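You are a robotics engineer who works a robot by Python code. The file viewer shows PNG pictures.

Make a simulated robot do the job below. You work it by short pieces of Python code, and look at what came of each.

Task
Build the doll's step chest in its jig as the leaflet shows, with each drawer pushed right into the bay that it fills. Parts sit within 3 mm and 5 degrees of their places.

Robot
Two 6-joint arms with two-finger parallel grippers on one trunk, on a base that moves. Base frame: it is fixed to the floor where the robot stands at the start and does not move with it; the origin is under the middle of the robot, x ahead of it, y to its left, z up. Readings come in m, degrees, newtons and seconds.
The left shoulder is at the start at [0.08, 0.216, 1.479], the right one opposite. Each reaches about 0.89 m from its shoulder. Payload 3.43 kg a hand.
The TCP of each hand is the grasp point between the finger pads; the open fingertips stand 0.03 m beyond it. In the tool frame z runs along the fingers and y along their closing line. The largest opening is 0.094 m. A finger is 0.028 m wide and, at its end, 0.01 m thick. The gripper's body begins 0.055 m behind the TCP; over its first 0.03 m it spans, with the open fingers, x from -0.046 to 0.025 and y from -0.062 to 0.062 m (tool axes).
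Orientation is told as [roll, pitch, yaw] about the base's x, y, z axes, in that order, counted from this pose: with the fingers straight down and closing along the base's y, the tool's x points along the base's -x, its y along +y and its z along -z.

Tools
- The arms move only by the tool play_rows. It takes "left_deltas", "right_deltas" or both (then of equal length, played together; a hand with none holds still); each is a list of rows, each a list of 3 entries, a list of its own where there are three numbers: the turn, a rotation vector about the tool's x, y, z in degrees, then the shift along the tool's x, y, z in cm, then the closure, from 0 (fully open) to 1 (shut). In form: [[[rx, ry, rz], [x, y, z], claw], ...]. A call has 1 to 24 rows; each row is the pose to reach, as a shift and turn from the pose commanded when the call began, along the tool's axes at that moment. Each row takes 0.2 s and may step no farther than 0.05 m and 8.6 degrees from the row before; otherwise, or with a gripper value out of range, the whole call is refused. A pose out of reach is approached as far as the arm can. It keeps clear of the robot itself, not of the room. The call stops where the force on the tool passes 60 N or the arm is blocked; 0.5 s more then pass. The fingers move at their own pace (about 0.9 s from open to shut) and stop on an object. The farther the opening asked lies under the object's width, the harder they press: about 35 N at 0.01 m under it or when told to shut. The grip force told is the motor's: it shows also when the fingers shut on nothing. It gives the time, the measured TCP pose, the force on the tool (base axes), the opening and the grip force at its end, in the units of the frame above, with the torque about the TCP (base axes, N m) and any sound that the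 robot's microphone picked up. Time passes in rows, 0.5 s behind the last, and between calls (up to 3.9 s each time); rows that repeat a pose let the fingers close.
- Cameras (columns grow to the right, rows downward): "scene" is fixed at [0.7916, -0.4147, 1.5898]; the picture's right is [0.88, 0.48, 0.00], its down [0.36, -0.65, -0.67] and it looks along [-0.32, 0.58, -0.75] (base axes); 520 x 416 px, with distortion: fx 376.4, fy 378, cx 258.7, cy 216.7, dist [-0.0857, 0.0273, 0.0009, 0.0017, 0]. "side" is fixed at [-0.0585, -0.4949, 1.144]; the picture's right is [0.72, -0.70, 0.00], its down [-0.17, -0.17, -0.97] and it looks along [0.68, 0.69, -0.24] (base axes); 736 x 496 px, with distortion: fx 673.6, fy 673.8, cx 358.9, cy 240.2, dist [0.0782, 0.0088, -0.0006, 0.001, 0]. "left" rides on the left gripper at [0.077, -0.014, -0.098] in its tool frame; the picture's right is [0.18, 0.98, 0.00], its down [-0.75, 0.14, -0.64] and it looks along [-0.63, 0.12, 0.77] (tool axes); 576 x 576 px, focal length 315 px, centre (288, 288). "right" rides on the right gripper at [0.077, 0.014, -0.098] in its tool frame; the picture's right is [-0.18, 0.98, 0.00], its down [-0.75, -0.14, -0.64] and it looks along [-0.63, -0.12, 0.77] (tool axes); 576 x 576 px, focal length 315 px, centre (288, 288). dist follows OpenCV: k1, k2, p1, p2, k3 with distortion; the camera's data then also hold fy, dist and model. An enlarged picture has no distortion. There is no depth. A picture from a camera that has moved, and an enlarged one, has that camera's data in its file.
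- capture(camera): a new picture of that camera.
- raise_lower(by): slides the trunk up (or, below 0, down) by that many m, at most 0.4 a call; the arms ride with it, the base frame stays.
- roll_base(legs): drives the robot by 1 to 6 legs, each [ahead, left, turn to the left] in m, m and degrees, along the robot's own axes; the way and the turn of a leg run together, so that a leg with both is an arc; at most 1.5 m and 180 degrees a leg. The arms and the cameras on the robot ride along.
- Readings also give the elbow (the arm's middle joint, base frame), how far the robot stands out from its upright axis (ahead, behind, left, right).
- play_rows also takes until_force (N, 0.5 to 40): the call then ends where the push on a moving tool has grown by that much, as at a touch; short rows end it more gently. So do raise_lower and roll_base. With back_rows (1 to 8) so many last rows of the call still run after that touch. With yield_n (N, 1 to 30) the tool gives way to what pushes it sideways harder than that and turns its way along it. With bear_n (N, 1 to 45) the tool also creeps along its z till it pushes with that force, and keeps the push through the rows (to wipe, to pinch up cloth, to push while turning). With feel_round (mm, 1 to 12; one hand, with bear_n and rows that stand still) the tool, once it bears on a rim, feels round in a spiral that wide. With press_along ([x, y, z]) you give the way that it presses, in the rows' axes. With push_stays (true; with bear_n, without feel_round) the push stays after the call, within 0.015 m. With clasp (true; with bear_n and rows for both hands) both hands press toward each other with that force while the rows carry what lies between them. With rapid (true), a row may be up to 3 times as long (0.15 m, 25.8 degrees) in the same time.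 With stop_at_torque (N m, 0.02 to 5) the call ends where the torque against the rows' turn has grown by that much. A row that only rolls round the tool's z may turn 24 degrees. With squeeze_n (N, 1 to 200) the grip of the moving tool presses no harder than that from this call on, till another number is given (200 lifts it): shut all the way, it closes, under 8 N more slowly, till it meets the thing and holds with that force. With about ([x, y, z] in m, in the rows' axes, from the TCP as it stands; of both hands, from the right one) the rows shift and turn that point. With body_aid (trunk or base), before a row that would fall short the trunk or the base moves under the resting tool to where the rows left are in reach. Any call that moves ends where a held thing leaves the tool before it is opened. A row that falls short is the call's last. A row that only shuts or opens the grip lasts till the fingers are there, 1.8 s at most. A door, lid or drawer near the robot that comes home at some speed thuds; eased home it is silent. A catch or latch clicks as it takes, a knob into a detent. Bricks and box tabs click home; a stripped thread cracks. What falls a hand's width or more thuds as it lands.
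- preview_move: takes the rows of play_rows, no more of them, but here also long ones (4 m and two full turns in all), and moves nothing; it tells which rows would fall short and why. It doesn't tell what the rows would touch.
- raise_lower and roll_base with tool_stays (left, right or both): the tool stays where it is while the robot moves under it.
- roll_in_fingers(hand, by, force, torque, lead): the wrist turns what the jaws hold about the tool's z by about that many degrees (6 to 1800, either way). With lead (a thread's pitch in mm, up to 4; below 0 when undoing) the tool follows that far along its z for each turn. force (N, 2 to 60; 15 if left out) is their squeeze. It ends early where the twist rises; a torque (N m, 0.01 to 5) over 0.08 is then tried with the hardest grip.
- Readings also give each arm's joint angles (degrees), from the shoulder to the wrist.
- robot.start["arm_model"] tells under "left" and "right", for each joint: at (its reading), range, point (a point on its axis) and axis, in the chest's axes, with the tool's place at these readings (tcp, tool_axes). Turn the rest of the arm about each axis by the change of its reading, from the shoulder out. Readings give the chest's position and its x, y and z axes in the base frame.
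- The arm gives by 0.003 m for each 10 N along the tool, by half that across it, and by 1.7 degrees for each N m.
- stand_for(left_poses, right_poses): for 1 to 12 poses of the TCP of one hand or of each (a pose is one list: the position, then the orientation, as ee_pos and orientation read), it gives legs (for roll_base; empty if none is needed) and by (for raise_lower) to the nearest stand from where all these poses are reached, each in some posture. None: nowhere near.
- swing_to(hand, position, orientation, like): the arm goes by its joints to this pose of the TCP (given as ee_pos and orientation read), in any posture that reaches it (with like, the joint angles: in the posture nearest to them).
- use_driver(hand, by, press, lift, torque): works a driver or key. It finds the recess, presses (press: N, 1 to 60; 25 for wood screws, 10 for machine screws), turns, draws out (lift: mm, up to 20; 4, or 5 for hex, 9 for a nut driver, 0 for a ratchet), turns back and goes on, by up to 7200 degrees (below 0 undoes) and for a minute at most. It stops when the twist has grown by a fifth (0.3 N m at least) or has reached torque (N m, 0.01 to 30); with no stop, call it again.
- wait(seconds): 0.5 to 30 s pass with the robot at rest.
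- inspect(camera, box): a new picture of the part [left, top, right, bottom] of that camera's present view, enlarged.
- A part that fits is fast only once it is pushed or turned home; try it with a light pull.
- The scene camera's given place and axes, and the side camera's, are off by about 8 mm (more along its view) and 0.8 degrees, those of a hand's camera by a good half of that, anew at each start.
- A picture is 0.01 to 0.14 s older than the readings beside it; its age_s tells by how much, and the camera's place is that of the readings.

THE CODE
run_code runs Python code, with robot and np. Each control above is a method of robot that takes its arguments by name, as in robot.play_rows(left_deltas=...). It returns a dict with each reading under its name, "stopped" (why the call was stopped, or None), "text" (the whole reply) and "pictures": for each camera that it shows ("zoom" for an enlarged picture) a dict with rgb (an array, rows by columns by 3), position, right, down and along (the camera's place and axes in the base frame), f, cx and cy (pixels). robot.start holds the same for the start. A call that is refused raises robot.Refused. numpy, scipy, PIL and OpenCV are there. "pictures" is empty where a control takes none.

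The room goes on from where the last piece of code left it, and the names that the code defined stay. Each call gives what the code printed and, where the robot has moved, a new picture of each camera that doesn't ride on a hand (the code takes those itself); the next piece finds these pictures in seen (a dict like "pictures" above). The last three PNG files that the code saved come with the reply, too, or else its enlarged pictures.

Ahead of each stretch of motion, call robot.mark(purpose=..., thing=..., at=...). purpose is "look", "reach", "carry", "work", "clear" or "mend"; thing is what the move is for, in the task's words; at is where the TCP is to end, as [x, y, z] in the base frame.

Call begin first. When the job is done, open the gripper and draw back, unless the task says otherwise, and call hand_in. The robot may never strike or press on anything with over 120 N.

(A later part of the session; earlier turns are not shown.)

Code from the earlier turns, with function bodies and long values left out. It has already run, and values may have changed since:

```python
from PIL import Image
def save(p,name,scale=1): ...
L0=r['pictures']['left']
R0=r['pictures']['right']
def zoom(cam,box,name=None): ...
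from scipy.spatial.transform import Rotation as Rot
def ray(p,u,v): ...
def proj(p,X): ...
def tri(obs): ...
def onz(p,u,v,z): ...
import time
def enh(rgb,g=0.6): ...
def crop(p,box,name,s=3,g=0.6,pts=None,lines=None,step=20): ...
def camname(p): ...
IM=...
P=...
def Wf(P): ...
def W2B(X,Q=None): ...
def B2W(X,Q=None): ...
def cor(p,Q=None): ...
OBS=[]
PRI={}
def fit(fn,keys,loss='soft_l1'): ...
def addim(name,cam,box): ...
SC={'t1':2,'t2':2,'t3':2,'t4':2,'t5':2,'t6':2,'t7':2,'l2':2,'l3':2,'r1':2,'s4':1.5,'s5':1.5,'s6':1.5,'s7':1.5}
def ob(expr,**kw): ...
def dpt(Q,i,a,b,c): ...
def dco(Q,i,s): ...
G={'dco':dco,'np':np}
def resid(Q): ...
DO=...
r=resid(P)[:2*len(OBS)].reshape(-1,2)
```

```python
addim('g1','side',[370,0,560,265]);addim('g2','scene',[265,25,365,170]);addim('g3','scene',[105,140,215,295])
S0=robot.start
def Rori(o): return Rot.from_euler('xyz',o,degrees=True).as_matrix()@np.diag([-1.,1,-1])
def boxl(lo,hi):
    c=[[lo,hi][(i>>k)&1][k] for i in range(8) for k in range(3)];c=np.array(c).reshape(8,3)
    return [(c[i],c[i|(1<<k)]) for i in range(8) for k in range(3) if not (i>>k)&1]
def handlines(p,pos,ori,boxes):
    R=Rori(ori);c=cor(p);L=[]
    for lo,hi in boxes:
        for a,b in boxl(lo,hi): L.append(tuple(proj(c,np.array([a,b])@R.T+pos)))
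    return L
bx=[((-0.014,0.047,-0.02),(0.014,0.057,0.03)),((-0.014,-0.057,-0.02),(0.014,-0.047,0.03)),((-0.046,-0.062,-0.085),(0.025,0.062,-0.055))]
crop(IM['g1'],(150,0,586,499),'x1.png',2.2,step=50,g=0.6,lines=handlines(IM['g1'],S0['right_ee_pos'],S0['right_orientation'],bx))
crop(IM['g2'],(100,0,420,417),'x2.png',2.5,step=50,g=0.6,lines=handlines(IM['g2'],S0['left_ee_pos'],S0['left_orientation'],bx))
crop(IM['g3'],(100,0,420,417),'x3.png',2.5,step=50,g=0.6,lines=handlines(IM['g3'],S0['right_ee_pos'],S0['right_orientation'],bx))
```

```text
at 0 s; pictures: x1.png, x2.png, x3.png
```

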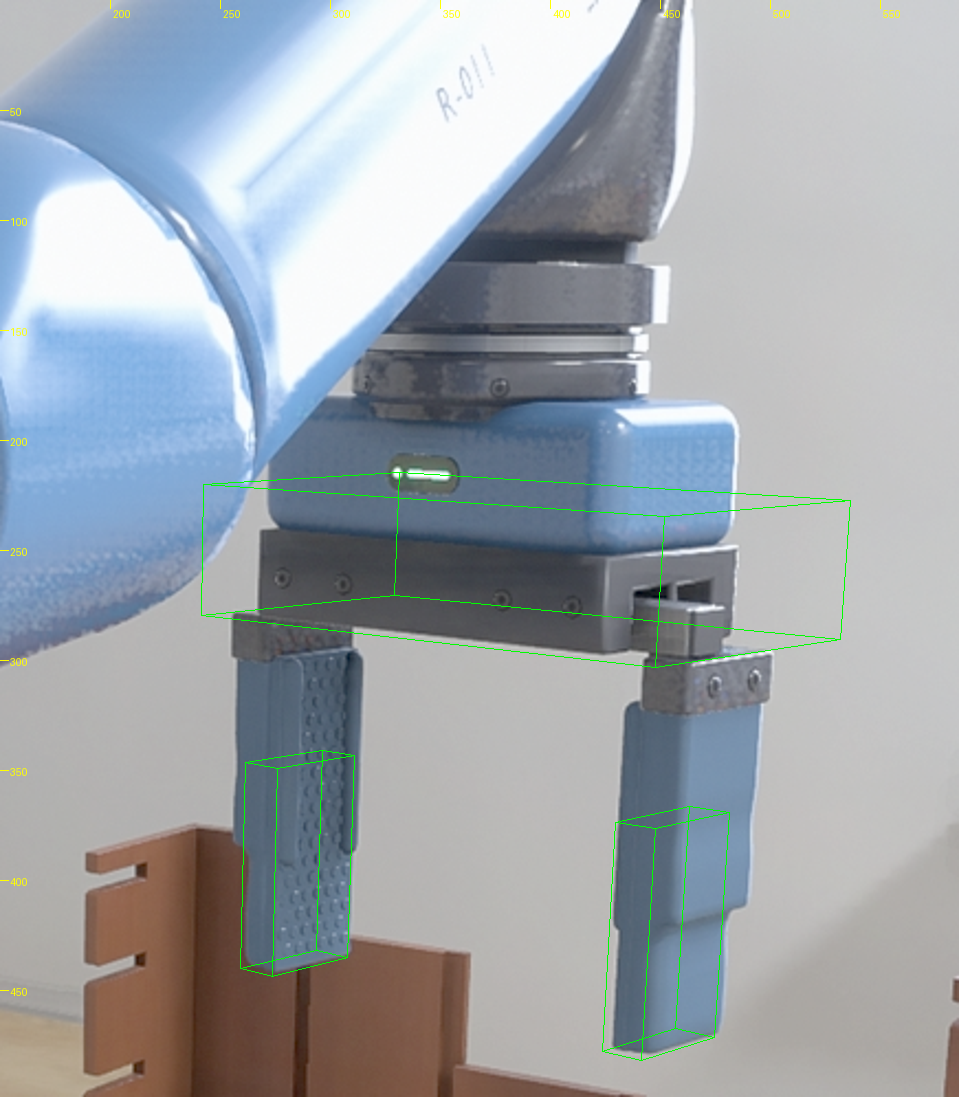

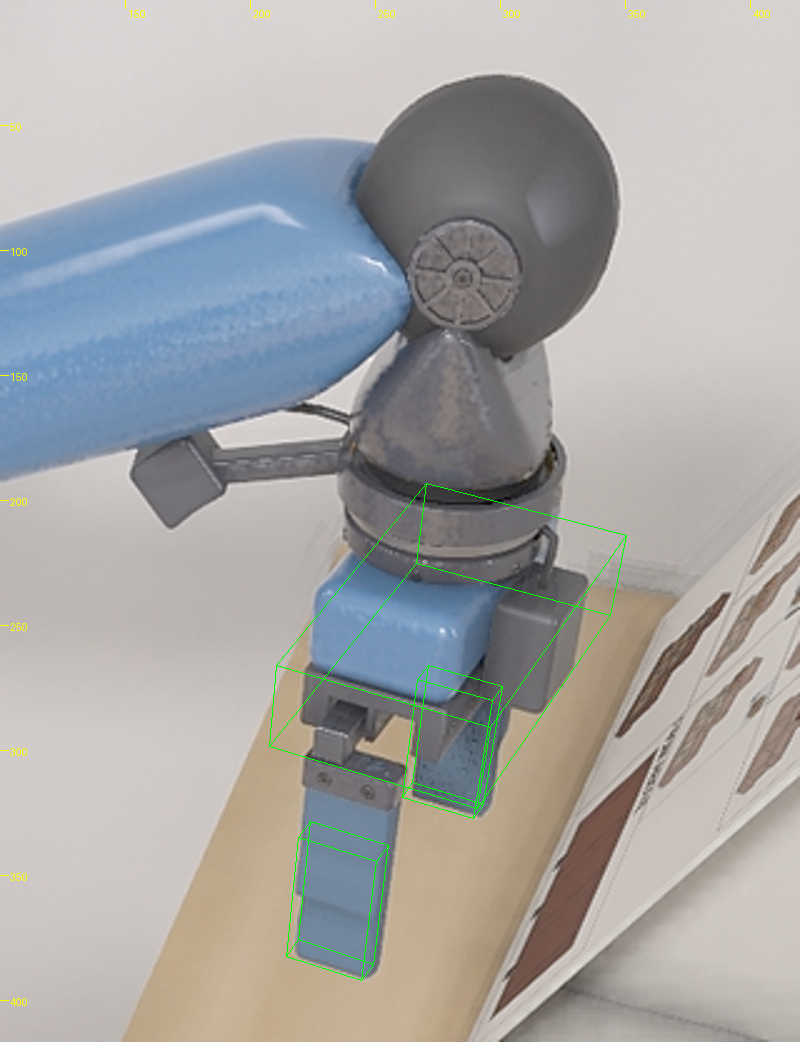

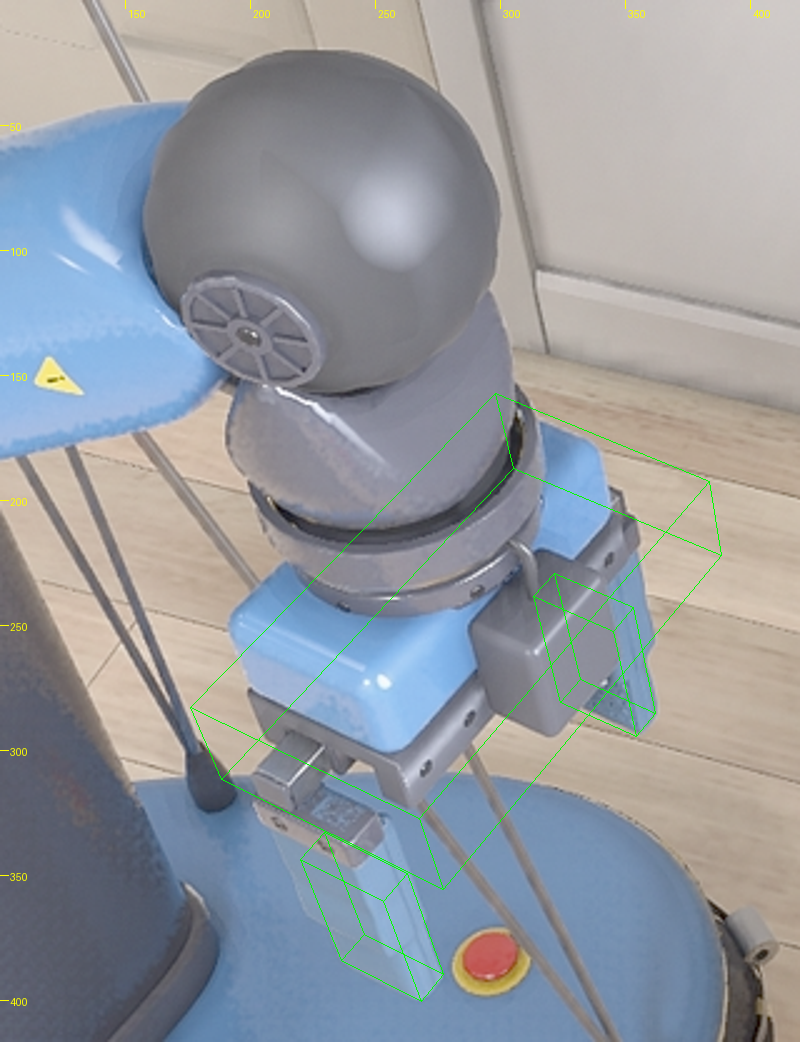

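```python
addim('hr1','right',[30,300,230,440]);addim('hr2','right',[330,280,530,420]);addim('hl1','left',[40,320,240,460]);addim('hl2','left',[376,350,576,490])
def mosaic(ims,name,cols=2):
    w=max(i.width for i in ims);h=max(i.height for i in ims);rows=(len(ims)+cols-1)//cols
    M=Image.new('RGB',(w*cols,h*rows))
    for k,i in enumerate(ims): M.paste(i,((k%cols)*w,(k//cols)*h))
    M.save(name)
mosaic([crop(IM[k],(0,0,576,576),None,1,step=50,g=0.5) for k in ['hr1','hr2','hl1','hl2']],'x1.png')
addim('hr3','right',[60,180,260,380]);addim('hr4','right',[340,160,540,360]);addim('hl3','left',[50,190,250,390]);addim('hl4','left',[350,220,550,420])
mosaic([crop(IM[k],(0,0,576,576),None,1,step=50,g=0.5) for k in ['hr3','hr4','hl3','hl4']],'x2.png')
```

```text
at 0 s; pictures: x1.png, x2.png
```

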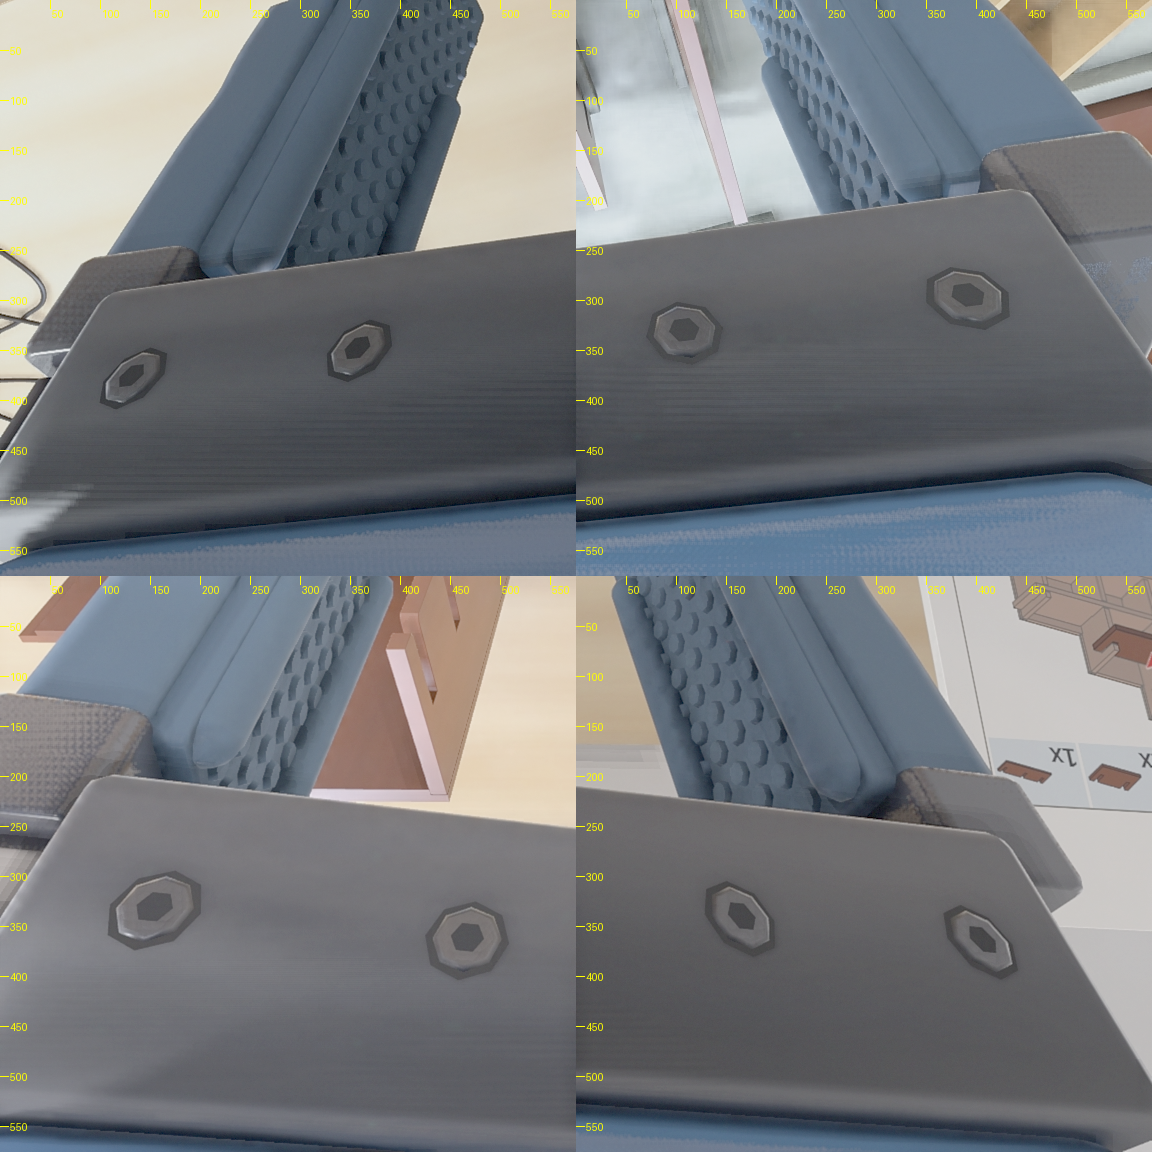

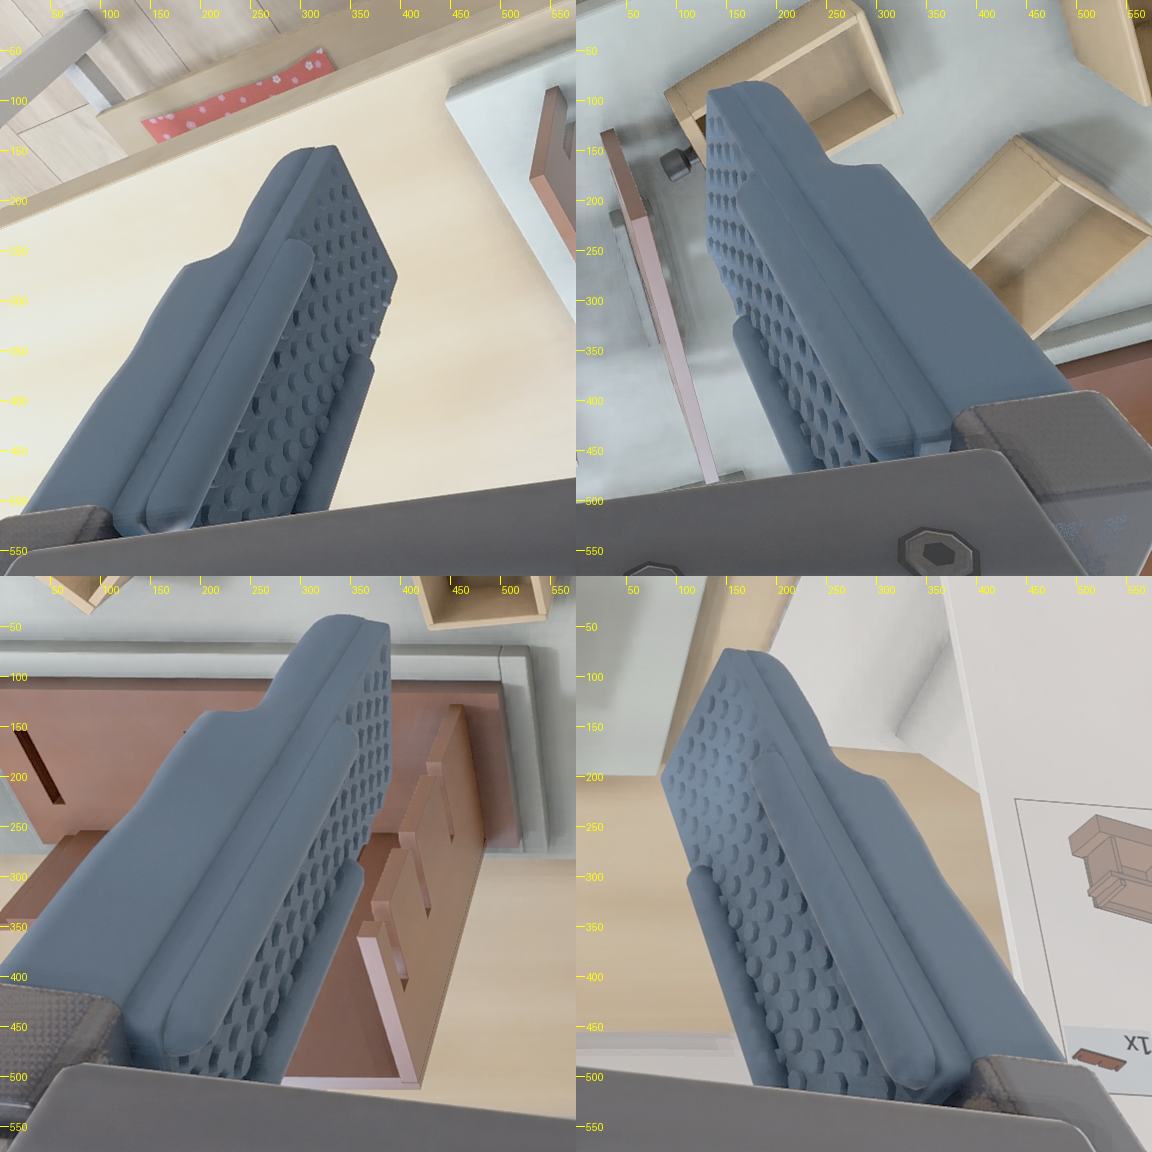

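```python
lib=r'''
import numpy as np, cv2
from scipy.ndimage import map_coordinates, gaussian_filter
from scipy.spatial.transform import Rotation as Rot
def rv(v): return cv2.Rodrigues(np.radians(np.asarray(v,float)))[0]
def mount(side):
    s=1 if side=='left' else -1; az=np.radians(10.62); ti=np.radians(40)
    al=np.array([-np.sin(ti)*np.cos(az),s*np.sin(ti)*np.sin(az),np.cos(ti)]); ri=np.array([s*np.sin(az),np.cos(az),0]); dn=np.cross(al,ri)
    return np.stack([ri,dn,al],1),np.array([0.0767,-s*0.0144,-0.0975])
def nomR(p):
    if 'Rn' not in p:
        U,_,Vt=np.linalg.svd(np.stack([p['right'],p['down'],p['along']],1)); p['Rn']=U@Vt
    return p['Rn']
def toolnom(p):
    Rm,tm=mount(p['cam']); R=nomR(p)@Rm.T; return R,np.array(p['position'])-R@tm
def prism(poly,lo,hi,ax,skip=()):
    # poly: 2D points; ax: index of the extrusion axis
    poly=np.array(poly,float); o=[i for i in range(3) if i!=ax]; n=len(poly)
    A=np.zeros((n,3)); A[:,o]=poly; B=A.copy(); A[:,ax]=lo; B[:,ax]=hi
    return np.concatenate([np.stack([A,np.roll(A,-1,0)],1),np.stack([B,np.roll(B,-1,0)],1),np.stack([A,B],1)])
def rect(a0,a1,b0,b1): return [(a0,b0),(a1,b0),(a1,b1),(a0,b1)]
def ring(pts):
    A=np.array(pts,float); return np.stack([A,np.roll(A,-1,0)],1)
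def slotted(Q,n,H,back):
    c=0.0015; pts=[]; bx=[]; z0=0
    for k in range(n):
        z=Q['z%d'%(k+1)]; s=Q['sh']
        pts+=[(0,z-c),(c,z),(Q['sd'],z),(Q['sd'],z+s),(c,z+s),(0,z+s+c)]
        bx.append((0,Q['sd'],z0,z)); z0=z+s
    bx+=[(0,Q['sd'],z0,H),(Q['sd'],back,0,H)]
    return pts,bx
def shape(name,Q):
    t=Q['t']
    if name=='carc':
        E=[prism(rect(Q['bf'],Q['bb'],Q['br'],Q['bl']),-0.011,0,2)[4:]]
        Bx=[((Q['bf'],Q['br'],Q['zm']),(Q['bb'],Q['bl'],0)),((Q['bf']-0.0105,Q['br']-0.0105,Q['zm']),(Q['bb']+0.0105,Q['bl']+0.0105,-0.0115))]
        pts,bx=slotted(Q,3,Q['H3'],Q['ub'])
        E.append(prism([(0,0)]+pts+[(0,Q['H3']),(Q['ub'],Q['H3']),(Q['ub'],0)],0,t,1)); Bx+=[((a,0,c),(b,t,d)) for a,b,c,d in bx]
        vl=t; ub,ug,uo=Q['ub'],Q['ug'],Q['uo']; mw=Q['mw']; gw=Q['gw']
        for k in (1,2,3):
            v=Q['v%d'%k]; H=Q['H%d'%(4-k)]; ve=v-Q['be']
            E.append(ring([(Q['m0'],v-mw,0),(Q['m1'],v-mw,0),(Q['m1'],v+mw,0),(Q['m0'],v+mw,0)]))
            E.append(np.array([[(ub,min(vl,0),H),(ub,v+gw,H)],[(ub,v+gw,H),(ug,v+gw,H)],[(ug,v+gw,H),(ug,ve,H)],[(ug,ve,H),(uo,ve,H)],[(uo,ve,H),(uo,vl,H)],
              [(ub,v+gw,0),(ub,v+gw,H)],[(ug,v+gw,0),(ug,v+gw,H)],[(ub,min(vl,0),0),(ub,v+gw,0)],
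              [(ug,ve,Q['H%d'%(3-k)] if k<3 else 0),(ug,ve,H)],[(uo,ve,Q['H%d'%(3-k)] if k<3 else 0),(uo,ve,H)]]))
            if k<3: E.append(np.array([[(ub,v-gw,0),(ub,v-gw,Q['H%d'%(3-k)])]]))
            Bx+=[((ub,v+gw,0),(uo,vl,H)),((ug,ve,0),(uo,vl,H))]; vl=v-gw
        E.append(np.array([[(ub,t,Q['H3']),(uo,t,Q['H3'])],[(uo,t,0),(uo,t,Q['H3'])]]))
        return np.concatenate(E),np.array(Bx)
    if name[0]=='U':
        n=4-int(name[1]); H=Q['H%d'%n]; du=Q['du']; pts,bx=slotted(Q,n,H,du); a,b,tl,tc=Q['t0'],Q['t1'],Q['tl'],Q['tc']
        E=prism([(0,0)]+pts+[(0,H),(du,H),(du,Q['rc']),(du-Q['ru'],0),(b,0),(b,-tl+tc),(b-tc,-tl),(a+tc,-tl),(a,-tl+tc),(a,0)],-t/2,t/2,1)
        return E,np.array([((a_,-t/2,c),(b_,t/2,d)) for a_,b_,c,d in bx+[(a,b,-tl,0)]])
    if name[0]=='S':
        k=name[1]; L=Q['s%sl'%k]; D=Q['sD']; sw=Q['sw']; c=0.0015; pts=[(0,0),(D,0)]; Bx=[((0,-L,-t/2),(D-Q['ss'],0,t/2))]; v0=0
        for j in 'abcd'[:5-int(k)]:
            v=-Q['s'+k+j]; pts+=[(D,v+sw+c),(D-c,v+sw),(D-Q['ss'],v+sw),(D-Q['ss'],v-sw),(D-c,v-sw),(D,v-sw-c)]
            Bx.append(((0,v+sw,-t/2),(D,v0,t/2))); v0=v-sw
        Bx.append(((0,-L,-t/2),(D,v0,t/2)))
        return prism(pts+[(D,-L),(0,-L)],-t/2,t/2,2),np.array(Bx)
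    if name[0]=='D':
        k=name[1]; w=Q['d%sw'%k]/2; h=Q['d%sh'%k]; L=Q['dL']; f,s,b=Q['df'],Q['ds'],Q['db']
        E=[prism(rect(0,L,-w,w),0,h,2),ring([(f,-w+s,h),(L-b,-w+s,h),(L-b,w-s,h),(f,w-s,h)])]
        return np.concatenate(E),np.array([((0,-w,0),(L,w,h)),((-0.018,-0.0065,h/2-0.0065),(0,0.0065,h/2+0.0065))])
    if name=='rack':
        Bx=[((0.025,-0.41,Q['zm']),(0.085,-0.24,Q['uzb']))]
        for v in (-0.2694,-0.3247,-0.38): Bx.append(((-0.158,v-0.0095,Q['zm']),(-0.093,v+0.0095,Q['zm']+0.015)))
        return np.zeros((0,2,3)),np.array(Bx)
def handboxes(w):
    h=w/2
    return np.array([((-0.016,h-0.0005,-0.056),(0.016,h+0.012,0.031)),((-0.016,-h-0.012,-0.056),(0.016,-h+0.0005,0.031)),
      ((-0.016,h-0.003,-0.056),(0.016,h+0.018,0.005)),((-0.016,-h-0.018,-0.056),(0.016,-h+0.003,0.005)),
      ((-0.025,-0.051,-0.1),(0.025,0.051,-0.0535)),((-0.047,-0.018,-0.09),(0,0.018,-0.054)),((-0.04,-0.04,-0.25),(0.04,0.04,-0.1))])
def occl(o,X,Bx,shr=0.00015):
    if len(X)==0: return np.zeros(0,bool)
    d=X-o; d=np.where(np.abs(d)<1e-9,1e-9,d)
    t0=(Bx[None,:,0]+shr-o)/d[:,None]; t1=(Bx[None,:,1]-shr-o)/d[:,None]
    tn=np.minimum(t0,t1).max(2); tf=np.maximum(t0,t1).min(2)
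    return ((tn<tf)&(tf>0)&(tn<1-0.0003/np.linalg.norm(d,axis=1)[:,None])).any(1)
'''
open('lib.py','w').write(lib);exec(lib)
# new parametrisation: instances with poses
P.update(gw=0.0033,t0=0.0152,t1=0.0546,tl=0.012,tc=0.0015,rc=0.008,ru=0.004,sD=0.0696,df=0.005,ds=0.003,db=0.003)
INST={};SIG={}
def inst(name,shp,parent,R0,pos,sig):
    INST[name]=dict(shape=shp,parent=parent,R0=np.array(R0,float))
    for a,v,s_ in zip(['x','y','z','rx','ry','rz'],list(pos)+[0,0,0],sig):
        P[name+'.'+a]=float(v)
        if s_>0: PRI[name+'.'+a]=(float(v),s_)
        else: PRI.pop(name+'.'+a,None)
inst('carc','carc','W',np.eye(3),(0,0,0),[0]*6);inst('rack','rack','W',np.eye(3),(0,0,0),[0]*6)
for k in '123': inst('U'+k+'r','U'+k,'W',np.eye(3),(P[f'u{k}f'],P[f'u{k}v'],P['uzb']),[.002,.002,.0005,.1,.05,.3])
RS=np.array([[0,-1,0],[0,0,1],[-1,0,0.]])  # shelf frame -> W in the rack
for k in '123': inst('S'+k+'r','S'+k,'W',RS,(P[f's{k}u'],P[f's{k}v'],P['sz']),[.002,.002,.0005,.5,.03,.3])
for k in '123456': inst('D'+k+'r','D'+k,'W',rv([0,0,P[f'd{k}yaw']]),(P[f'd{k}u'],P[f'd{k}v'],P['zm']),[.002,.002,.0001,0,0,2])
POSE={}
def addpose(pid,R,t,w,st=0.0004,sr=0.07):
    POSE[pid]=(R,t,w)
    for a in 'xyz':
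        P[pid+'.'+a]=0.;P[pid+'.r'+a]=0.;PRI[pid+'.'+a]=(0,st);PRI[pid+'.r'+a]=(0,sr)
def toolpose(pid,Q):
    R,t,_=POSE[pid];return rv([Q[pid+'.rx'],Q[pid+'.ry'],Q[pid+'.rz']])@R,t+[Q[pid+'.x'],Q[pid+'.y'],Q[pid+'.z']]
MO={s_:mount(s_) for s_ in ('left','right')}
def campose(p,Q):
    c=p['cam']
    if c in MO:
        R,t=toolpose(p['poses'][c],Q);Rn=R@MO[c][0];tn=t+R@MO[c][1]
    else: Rn=nomR(p);tn=np.array(p['position'])
    return Rn@rv([Q[c+'rx'],Q[c+'ry'],Q[c+'rz']]),tn+Rn@np.array([Q[c+'tx'],Q[c+'ty'],Q[c+'tz']])
def cor(p,Q=None):
    R,t=campose(p,Q or P);q=dict(p);q.update(position=t,right=R[:,0],down=R[:,1],along=R[:,2]);return q
def instpose(n,Q,p=None):
    I=INST[n];R=rv([Q[n+'.rx'],Q[n+'.ry'],Q[n+'.rz']])@I['R0'];t=np.array([Q[n+'.x'],Q[n+'.y'],Q[n+'.z']])
    Rp,tp=Wf(Q) if I['parent']=='W' else toolpose(p['poses'][I['parent']],Q)
    return Rp@R,Rp@t+tp
addpose('pL0',*toolnom(L0),0.094);addpose('pR0',*toolnom(R0),0.094)
print(toolnom(L0),S0['left_ee_pos'],S0['left_orientation']);print(toolnom(R0),S0['right_ee_pos'],S0['right_orientation'])
WORLD=['carc','rack']+[f'{a}{k}r' for a in 'US' for k in '123']+[f'D{k}r' for k in '123456']
for k,p in IM.items(): p['poses']={'left':'pL0','right':'pR0'};p['world']=list(WORLD)
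# tool features
P.update(hx=0.023,hy=0.048,hz=-0.07,hb=-0.055,sa=0.022,sb=0.04,sx=0.0235,szz=-0.0625,fx=0.0135,fy=0.0475,fz=0.0295)
PRI.update(fx=(0.0135,0.0005),fy=(0.0475,0.0005),fz=(0.0295,0.0005),hb=(-0.055,0.0007))
TOBS=[]
def tob(hand,expr,sig=1.,**kw):
    for k,uv in kw.items():
        if k=='g1': uv=((uv[0]+.5)/2.2-.5+150,(uv[1]+.5)/2.2-.5)
        if k in('g2','g3'): uv=((uv[0]+.5)/2.5-.5+100,(uv[1]+.5)/2.5-.5)
        TOBS.append((compile(expr,'e','eval'),k,uv[0],uv[1],hand,sig,expr))
tob('right','(sx,-sb,szz)',hr1=(131,377),g1=(572,607));tob('right','(sx,-sa,szz)',hr1=(358,348),g1=(502,600));tob('right','(sx,sa,szz)',hr2=(108,330),g1=(343,584));tob('right','(sx,sb,szz)',hr2=(392,295),g1=(282,578))
tob('left','(sx,-sb,szz)',hl1=(155,331));tob('left','(sx,-sa,szz)',hl1=(467,361));tob('left','(sx,sa,szz)',hl2=(165,340));tob('left','(sx,sb,szz)',hl2=(407,363))
tob('right','(-sx,-sb,szz)',g3=(426,768));tob('right','(-sx,-sa,szz)',g3=(470,719));tob('right','(-sx,sa,szz)',g3=(610,559))
tob('right','(hx,hy,hz)',g1=(261,529));tob('right','(hx,hy,hb)',g1=(259,614));tob('right','(hx,-hy,hz)',g1=(606,558),g3=(247,690));tob('right','(hx,-hy,hb)',g1=(602,653));tob('right','(-hx,-hy,hz)',g1=(738,546));tob('right','(-hx,-hy,hb)',g1=(733,638),g3=(412,809))
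tob('left','(hx,-hy,hz)',g2=(303,678));tob('left','(hx,-hy,hb)',g2=(302,721));tob('left','(-hx,-hy,hb)',g2=(440,757))
tob('right','(fx,-fy,fz)',2,hr3=(335,145));tob('right','(-fx,-fy,fz)',2,hr3=(398,275));tob('right','(fx,fy,fz)',2,hr4=(131,90));tob('right','(-fx,fy,fz)',2,hr4=(131,245))
tob('left','(fx,-fy,fz)',2,hl3=(390,47));tob('left','(-fx,-fy,fz)',2,hl3=(390,219));tob('left','(fx,fy,fz)',2,hl4=(151,72));tob('left','(-fx,fy,fz)',2,hl4=(85,202))
def tres(Q):
    r=[]
    for e,k,u,v,h,sg,_ in TOBS:
        p=IM[k];R,t=toolpose(p['poses'][h],Q);Rc,tc=campose(p,Q);X=Rc.T@(R@np.array(eval(e,{},Q))+t-tc)
        r+=[(p['cx']+p['f']*X[0]/X[2]-u)/sg,(p['cy']+p['f']*X[1]/X[2]-v)/sg]
    return np.array(r)
PRI0=dict(PRI)
keys=[k for k in P if k not in('mb','ml','gw','t0','t1','tl','tc','rc','ru','sD','df','ds','db') and ('.' not in k or k[0]=='p')]
s,sd=fit(lambda Q:np.r_[resid(Q),tres(Q)],keys)
for o,x in zip(TOBS,tres(P).reshape(-1,2)): print(o[6],o[1],x.round(1),end=' | ')
print();print({k:(round(P[k],4),round(float(sd[k]),4)) for k in keys if k.startswith(('o','yaw','scene','side','left','right','h','sa','sb','sx','szz','f','v'))})
```

```text
(array([[-1.    , -0.0004, -0.001 ],
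       [-0.0004,  1.    ,  0.    ],
       [ 0.001 ,  0.    , -1.    ]]), array([0.553 , 0.3175, 1.0447])) [0.5534, 0.3181, 1.0455] [0.0, 0.1, 0.0]
(array([[-1.    ,  0.0002,  0.0018],
       [ 0.0002,  1.    ,  0.0015],
       [-0.0018,  0.0015, -1.    ]]), array([ 0.4449, -0.119 ,  1.0192])) [0.4445, -0.1196, 1.0187] [0.0, -0.1, 0.0]
(sx,-sb,szz) hr1 [ 0.3 -1.2] | (sx,-sb,szz) g1 [ 0.1 -0.1] | (sx,-sa,szz) hr1 [-0.5  0.1] | (sx,-sa,szz) g1 [ 0. -0.] | (sx,sa,szz) hr2 [-0.1  0.2] | (sx,sa,szz) g1 [0.2 0.2] | (sx,sb,szz) hr2 [0.2 0.3] | (sx,sb,szz) g1 [0.3 0.2] | (sx,-sb,szz) hl1 [-0.3 -0.1] | (sx,-sa,szz) hl1 [0.3 0.3] | (sx,sa,szz) hl2 [ 0.3 -0.3] | (sx,sb,szz) hl2 [-0.2  0.2] | (-sx,-sb,szz) g3 [0.2 0.2] | (-sx,-sa,szz) g3 [ 0.  -0.1] | (-sx,sa,szz) g3 [-15.9  18.2] | (hx,hy,hz) g1 [-0.1  0.4] | (hx,hy,hb) g1 [-0.1  0.3] | (hx,-hy,hz) g1 [0.4 0.3] | (hx,-hy,hz) g3 [-0.4  0.6] | (hx,-hy,hb) g1 [-0.1 -0.1] | (-hx,-hy,hz) g1 [-0.4 -0.3] | (-hx,-hy,hb) g1 [-0.7 -1.6] | (-hx,-hy,hb) g3 [0.4 0.2] | (hx,-hy,hz) g2 [ 0.7 -2.9] | (hx,-hy,hb) g2 [-0.9  0.4] | (-hx,-hy,hb) g2 [-0.4  2.4] | (fx,-fy,fz) hr3 [ 0.  -0.3] | (-fx,-fy,fz) hr3 [0.1 0.9] | (fx,fy,fz) hr4 [0.6 0.4] | (-fx,fy,fz) hr4 [0.2 0.1] | (fx,-fy,fz) hl3 [-0.4  0.5] | (-fx,-fy,fz) hl3 [ 0.9 -8. ] | (fx,fy,fz) hl4 [-0.4 -0.5] | (-fx,fy,fz) hl4 [-0.2  0.4] | 
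{'ox': (0.6865, 0.0006), 'oy': (0.2394, 0.0005), 'oz': (0.7984, 0.0008), 'yaw': (10.4919, 0.0784), 'v1': (-0.0513, 0.0002), 'v2': (-0.115, 0.0002), 'v3': (-0.1888, 0.0003), 'scenetx': (-0.0003, 0.0012), 'scenety': (-0.0038, 0.0008), 'scenetz': (0.0072, 0.0014), 'scenerx': (0.2715, 0.0456), 'scenery': (0.2384, 0.0758), 'scenerz': (0.6095, 0.0626), 'sidetx': (-0.0005, 0.0011), 'sidety': (0.0009, 0.0008), 'sidetz': (-0.004, 0.0014), 'siderx': (0.0345, 0.0362), 'sidery': (-0.0465, 0.0723), 'siderz': (-0.4092, 0.0336), 'lefttx': (-0.0021, 0.0002), 'leftty': (-0.0051, 0.0004), 'lefttz': (0.0035, 0.0006), 'leftrx': (0.2392, 0.1033), 'leftry': (0.1572, 0.0859), 'leftrz': (-0.3444, 0.0593), 'righttx': (0.0017, 0.0002), 'rightty': (0.0023, 0.0004), 'righttz': (-0.0013, 0.0006), 'rightrx': (0.1689, 0.0971), 'rightry': (0.1269, 0.0873), 'rightrz': (0.6283, 0.0668), 'hx': (0.0239, 0.0003), 'hy': (0.0465, 0.0003), 'hz': (-0.0742, 0.0006), 'hb': (-0.0551, 0.0005), 'sa': (0.0215, 0.0001), 'sb': (0.0392, 0.0003), 'sx': (0.0245, 0.0003), 'szz': (-0.0639, 0.0005), 'fx': (0.0137, 0.0002), 'fy': (0.0476, 0.0002), 'fz': (0.0295, 0.0004)}
at 0 s; pictures: none, as the robot has not moved
```

```python
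TOBS[:]=[o for o in TOBS if not((o[6]=='(-sx,sa,szz)' and o[1]=='g3') or (o[6]=='(-fx,-fy,fz)' and o[1]=='hl3'))]
tob('right','(-sx,sb,szz)',g3=(610,559))
s,sd=fit(lambda Q:np.r_[resid(Q),tres(Q)],keys)
for k in '123':
    inst('U'+k+'r','U'+k,'W',np.eye(3),(P[f'u{k}f'],P[f'u{k}v'],P['uzb']),[.002,.002,.001,.1,.05,.3])
    inst('S'+k+'r','S'+k,'W',RS,(P[f's{k}u'],P[f's{k}v'],P['sz']),[.002,.002,.001,.5,.03,.3])
for k in '123456': inst('D'+k+'r','D'+k,'W',rv([0,0,P[f'd{k}yaw']]),(P[f'd{k}u'],P[f'd{k}v'],P['zm']),[.002,.002,.0002,0,0,2])
P['sD']=P['sz']-P['zm']
def samples(p,Q,spacing=9,only=None):
    Rc,tc=campose(p,Q);SH={n:shape(INST[n]['shape'],Q) for n in p['world']};PO={n:instpose(n,Q,p) for n in p['world']}
    H,Wd=p['rgb'].shape[:2];out={}
    for n in p['world']:
        if only and n not in only: continue
        E=SH[n][0]
        if len(E)==0: continue
        R,t=PO[n];Ec=(E@R.T+t-tc)@Rc
        if Ec[:,:,2].min()<0.02: continue
        uv=Ec[:,:,:2]/Ec[:,:,2:]*p['f']+[p['cx'],p['cy']];L=np.linalg.norm(uv[:,1]-uv[:,0],axis=1);idx=[];fr=[]
        for i in np.where(L>9)[0]:
            m=max(1,int((L[i]-8)/spacing));f=(4+(np.arange(m)+.5)*(L[i]-8)/m)/L[i];idx+=[i]*m;fr+=list(f)
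        if not idx: continue
        idx=np.array(idx);fr=np.array(fr);X=(E[idx,0]*(1-fr[:,None])+E[idx,1]*fr[:,None])@R.T+t;Xc=(X-tc)@Rc;q=Xc[:,:2]/Xc[:,2:]*p['f']+[p['cx'],p['cy']]
        ok=(q[:,0]>8)&(q[:,0]<Wd-9)&(q[:,1]>8)&(q[:,1]<H-9)
        for m in p['world']:
            Rm,tm=PO[m];j=np.where(ok)[0];ok[j]=~occl((tc-tm)@Rm,(X[j]-tm)@Rm,SH[m][1])
        for h,pid in p['poses'].items():
            Rm,tm=toolpose(pid,Q);j=np.where(ok)[0];ok[j]=~occl((tc-tm)@Rm,(X[j]-tm)@Rm,handboxes(POSE[pid][2]))
        if ok.any():
            d=uv[idx,1]-uv[idx,0];d/=np.linalg.norm(d,axis=1)[:,None];out[n]=(idx[ok],fr[ok],q[ok],d[ok])
    return out
def measure(p,Q,Rr=5,only=None,spacing=9):
    if 'sm' not in p: p['sm']=gaussian_filter((p['rgb'].astype(np.float32)/255)**0.6*255,(0.6,0.6,0))
    out={};s=np.arange(-Rr-1,Rr+1.01,0.5);ta=np.arange(-3,3.1,1.)
    for n,(idx,fr,q,d) in samples(p,Q,spacing,only).items():
        nn=np.stack([-d[:,1],d[:,0]],1);g=q[:,None,None]+nn[:,None,None]*s[None,:,None,None]+d[:,None,None]*ta[None,None,:,None]
        pr=np.stack([map_coordinates(p['sm'][:,:,c],[g[...,1],g[...,0]],order=1,mode='nearest').mean(2) for c in range(3)],-1)
        gr=np.linalg.norm(pr[:,2:]-pr[:,:-2],axis=2);ss=s[1:-1];gw_=gr*np.exp(-0.5*(ss/(Rr*0.9))**2)
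        j=gw_[:,1:-1].argmax(1)+1;a=np.arange(len(j));g0,g1,g2=gr[a,j-1],gr[a,j],gr[a,j+1]
        ok=(g1>=g0)&(g1>=g2)&(g1>4)&(g1>1.8*np.median(gr,axis=1)*(Rr>3))
        off=ss[j]+0.25*(g0-g2)/np.minimum(g0-2*g1+g2,-1e-6)
        c1,c2=pr[a,np.clip(j+1-4,0,len(s)-1)],pr[a,np.clip(j+1+4,0,len(s)-1)]
        ok&=((c1[:,0]-c1[:,2]>12)&(c1[:,0]>c1[:,1]+8))|((c2[:,0]-c2[:,2]>12)&(c2[:,0]>c2[:,1]+8))
        ok&=(c1[:,2]-c1[:,0]<35)&(c2[:,2]-c2[:,0]<35)
        if ok.any(): out[n]=(idx[ok],fr[ok],(q+nn*off[:,None])[ok],nn[ok],np.clip(g1[ok]/20,0.4,1))
    p['meas']=out;return out
def eres(Q,names,cache=None):
    SHc={};r=[]
    for k in names:
        p=IM[k];Rc,tc=campose(p,Q)
        for n,(idx,fr,q,nn,w) in p['meas'].items():
            sh=INST[n]['shape']
            if sh not in SHc: SHc[sh]=shape(sh,Q)[0]
            E=SHc[sh];R,t=instpose(n,Q,p);X=((E[idx,0]*(1-fr[:,None])+E[idx,1]*fr[:,None])@R.T+t-tc)@Rc
            e=((X[:,:2]/X[:,2:]*p['f']+[p['cx'],p['cy']]-q)*nn).sum(1)
            sig=np.hypot(0.5,0.00015*p['f']/X[:,2]);r.append(e*w/sig)
    return np.concatenate(r) if r else np.zeros(0)
def gn(fn,keys,it=3,c=1.0,nrob=None):
    sc=np.array([0.01 if k.endswith(('rx','ry','rz','yaw')) else 0.00005 for k in keys])
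    pk=[(i,PRI[k]) for i,k in enumerate(keys) if k in PRI]
    r0=fn(P);J=np.zeros((len(r0),len(keys)))
    for i,k in enumerate(keys):
        Q=dict(P);Q[k]+=sc[i];J[:,i]=fn(Q)-r0
    for _ in range(it):
        r0=fn(P);dx=np.zeros(len(keys))
        for _ in range(8):
            r=r0+J@dx;w=1/(1+(r/c)**2)*0.25
            if nrob: w[nrob:]*=4
            H=(J*w[:,None]).T@J+np.eye(len(keys))*1e-5;g=(J*w[:,None]).T@r0
            for i,(m,s_) in pk: H[i,i]+=(sc[i]/s_)**2;g[i]+=sc[i]*(P[keys[i]]-m)/s_**2
            dx=-np.linalg.solve(H,g)
        for i,k in enumerate(keys): P[k]=float(P[k]+dx[i]*sc[i])
    return dict(zip(keys,np.sqrt(np.diag(np.linalg.inv(H)))*sc))
def overlay(k,name,s=2,box=None,g=0.7,meas=False,only=None):
    p=IM[k];H,Wd=p['rgb'].shape[:2]
    pts=[v[2] for v in (p['meas'] if meas else samples(p,P,6,only)).values()]
    return crop(p,box or (0,0,Wd,H),name,s,g,pts=np.concatenate(pts) if pts else None,step=50)
SHAPEK=['t','H1','H2','H3','ub','ug','uo','bf','bb','bl','br','m0','m1','mw','gw','v1','v2','v3','be','du','z1','z2','z3','sh','sd','ss','sw','sD','rc','ru','dL','df','ds','db']+[f's{k}l' for k in '123']+['s1a','s1b','s1c','s1d','s2a','s2b','s2c','s3a','s3b']+[f'd{k}{a}' for k in '123456' for a in 'wh']
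for k in SHAPEK+['t0','t1','tl','tc']: PRI[k]=(P[k],0.002)
CAMK=[c+a for c in ['scene','side','left','right'] for a in ['tx','ty','tz','rx','ry','rz']]
TOOLK=['hx','hy','hz','hb','sa','sb','sx','szz','fx','fy','fz']
def instkeys(ns): return [n+'.'+a for n in ns for a in ['x','y','z','rx','ry','rz'] if n+'.'+a in PRI]
def full(names,Rr,extra=(),remeasure=None):
    for k in (names if remeasure is None else remeasure): measure(IM[k],P,Rr)
    ns=sorted(set(n for k in names for n in IM[k]['meas']));ps=sorted(set(v for k in names for v in IM[k]['poses'].values())|{'pL0','pR0'})
    keys=['ox','oy','oz','yaw']+SHAPEK+CAMK+TOOLK+instkeys(ns)+instkeys(ps)+list(extra)
    n=len(eres(P,names));sd=gn(lambda Q:np.r_[eres(Q,names),tres(Q)],keys,nrob=n);r=eres(P,names);print('edges',len(r),'med',np.median(np.abs(r)).round(2),'frac>2',(np.abs(r)>2).mean().round(2));return sd
USE=['s1','s2','s3','s4','s5','s6','s7','C','t1','t2','t3','t4','t5','t6','t7','l1','l2','l3','r1','hr4']
t0=time.time()
for Rr in (5,4,3): sd=full(USE,Rr)
print(time.time()-t0)
print({k:(round(P[k],4),round(float(sd[k]),4)) for k in ['ox','oy','oz','yaw']+CAMK});print({k:round(P[k]*1000,2) for k in SHAPEK})
overlay('s3','x1.png',1.5);overlay('l2','x2.png',1.5);overlay('t3','x3.png',2)
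```

```text
edges 7604 med 0.28 frac>2 0.12
edges 7648 med 0.24 frac>2 0.08
edges 7686 med 0.22 frac>2 0.05
16.049543380737305
{'ox': (0.6865, 0.0005), 'oy': (0.2389, 0.0004), 'oz': (0.7984, 0.0006), 'yaw': (10.4601, 0.065), 'scenetx': (-0.0017, 0.0008), 'scenety': (-0.0036, 0.0006), 'scenetz': (0.0079, 0.001), 'scenerx': (0.2677, 0.0256), 'scenery': (0.3362, 0.0509), 'scenerz': (0.6148, 0.0482), 'sidetx': (-0.0002, 0.0009), 'sidety': (0.0005, 0.0006), 'sidetz': (-0.0029, 0.0009), 'siderx': (0.0037, 0.0193), 'sidery': (-0.0336, 0.0589), 'siderz': (-0.3632, 0.0214), 'lefttx': (-0.0021, 0.0001), 'leftty': (-0.005, 0.0003), 'lefttz': (0.0038, 0.0005), 'leftrx': (0.2217, 0.0761), 'leftry': (0.1167, 0.0698), 'leftrz': (-0.3216, 0.0532), 'righttx': (0.0017, 0.0001), 'rightty': (0.0025, 0.0003), 'righttz': (-0.001, 0.0005), 'rightrx': (0.2224, 0.0764), 'rightry': (0.1359, 0.0683), 'rightrz': (0.6276, 0.0561)}
{'t': 5.84, 'H1': 60.65, 'H2': 104.48, 'H3': 140.19, 'ub': 69.67, 'ug': 72.59, 'uo': 76.6, 'bf': -5.32, 'bb': 78.62, 'bl': 20.78, 'br': -206.23, 'm0': 14.71, 'm1': 54.77, 'mw': 3.15, 'gw': 3.27, 'v1': -50.81, 'v2': -114.56, 'v3': -188.29, 'be': 4.95, 'du': 71.98, 'z1': 45.58, 'z2': 89.43, 'z3': 125.29, 'sh': 6.64, 'sd': 34.62, 'ss': 34.65, 'sw': 3.24, 'sD': 69.14, 'rc': 7.91, 'ru': 4.31, 'dL': 68.68, 'df': 4.62, 'ds': 3.02, 'db': 2.4, 's1l': 216.73, 's2l': 142.96, 's3l': 79.36, 's1a': 12.8, 's1b': 66.51, 's1c': 130.36, 's1d': 204.08, 's2a': 12.76, 's2b': 66.52, 's2c': 130.29, 's3a': 12.87, 's3b': 66.65, 'd1w': 46.69, 'd1h': 43.37, 'd2w': 46.75, 'd2h': 35.32, 'd3w': 56.72, 'd3h': 43.43, 'd4w': 56.74, 'd4h': 35.44, 'd5w': 46.84, 'd5h': 27.42, 'd6w': 66.5, 'd6h': 43.24}
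at 0 s; pictures: x1.png, x2.png, x3.png
```

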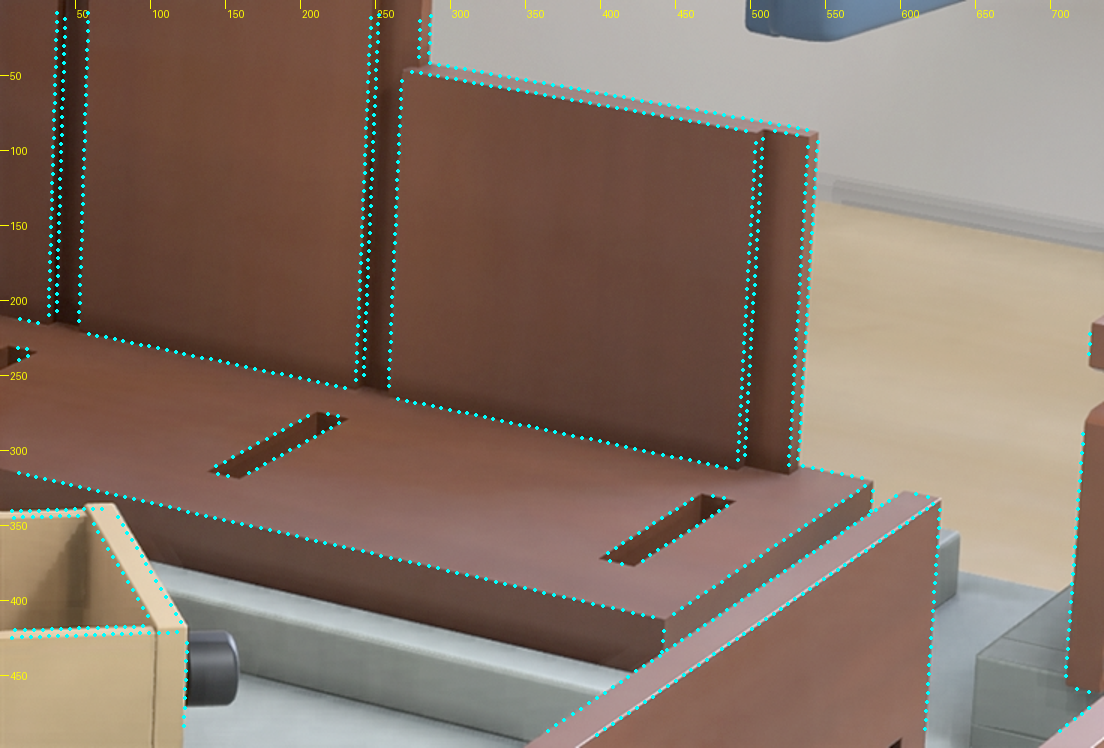

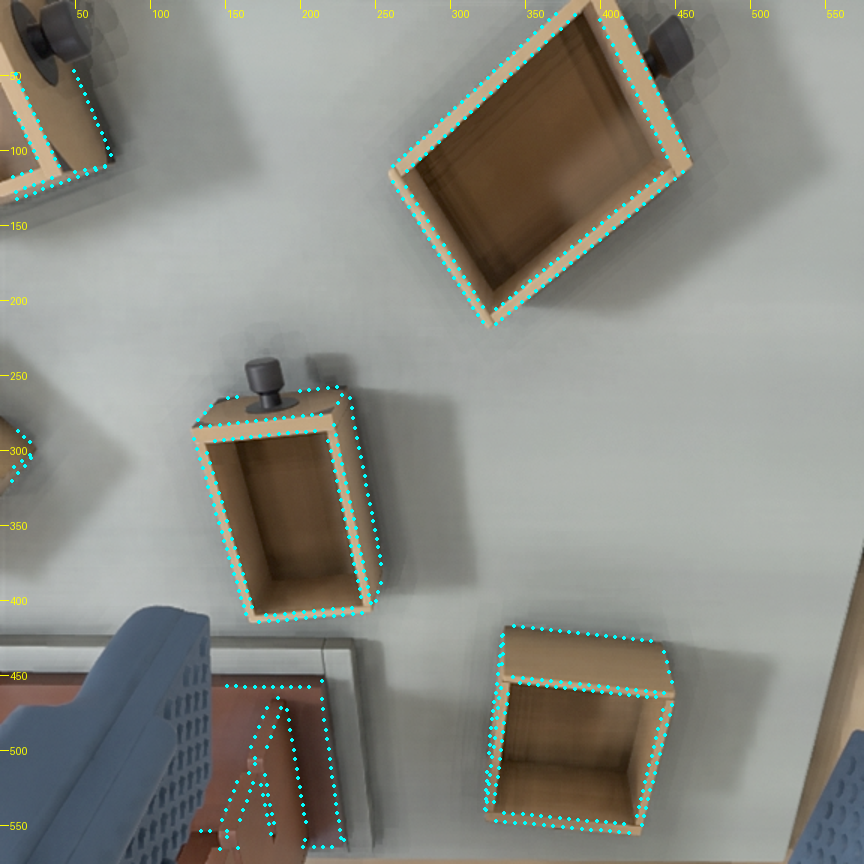

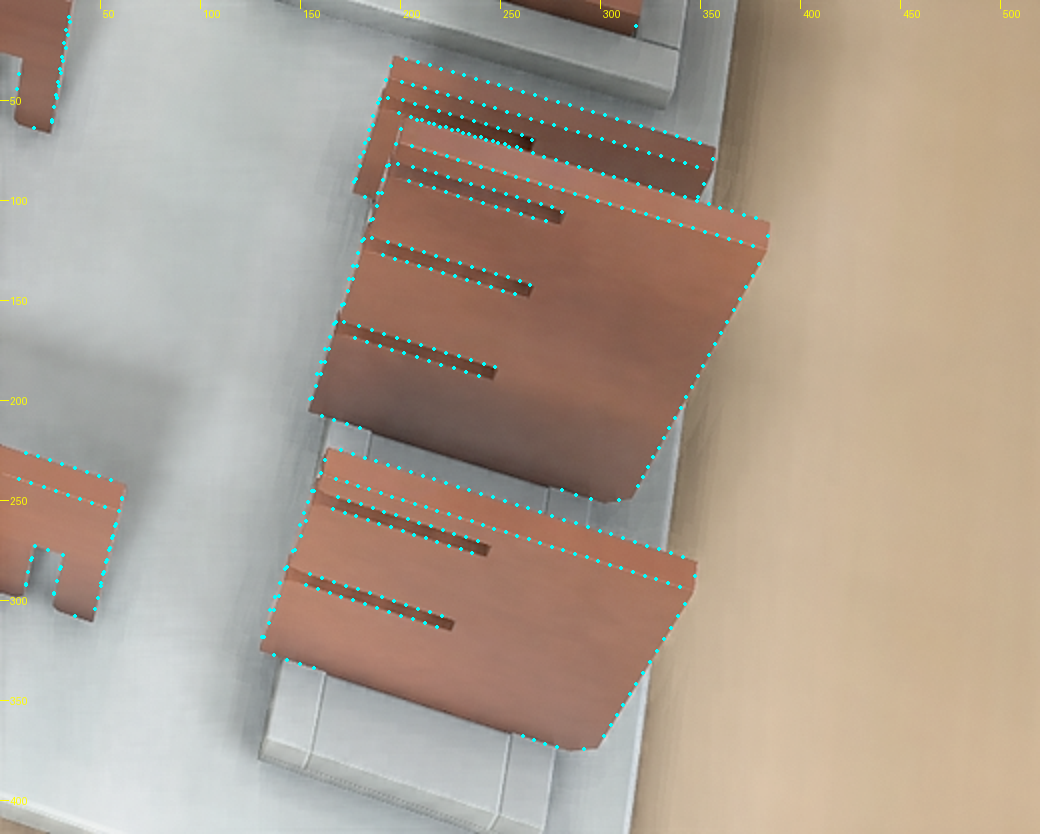

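```python
def addim(name,cam,box,poses=None,world=None):
    p=zoom(cam,box);p['cam']=cam;p['poses']=dict(poses or CURP);p['world']=list(world or WORLD);IM[name]=p;return p
CURP={'left':'pL0','right':'pR0'}
addim('w1','scene',[0,200,300,416]);addim('w2','scene',[280,40,430,200]);addim('w3','side',[0,130,330,496])
crop(IM['w1'],(0,0,520,417),'x1.png',2,step=50,g=0.8);crop(IM['w2'],(0,0,520,417),'x2.png',2,step=50,g=0.8);crop(IM['w3'],(0,0,736,499),'x3.png',1.5,step=50,g=0.8)
```

```text
at 0 s; pictures: x1.png, x2.png, x3.png
```

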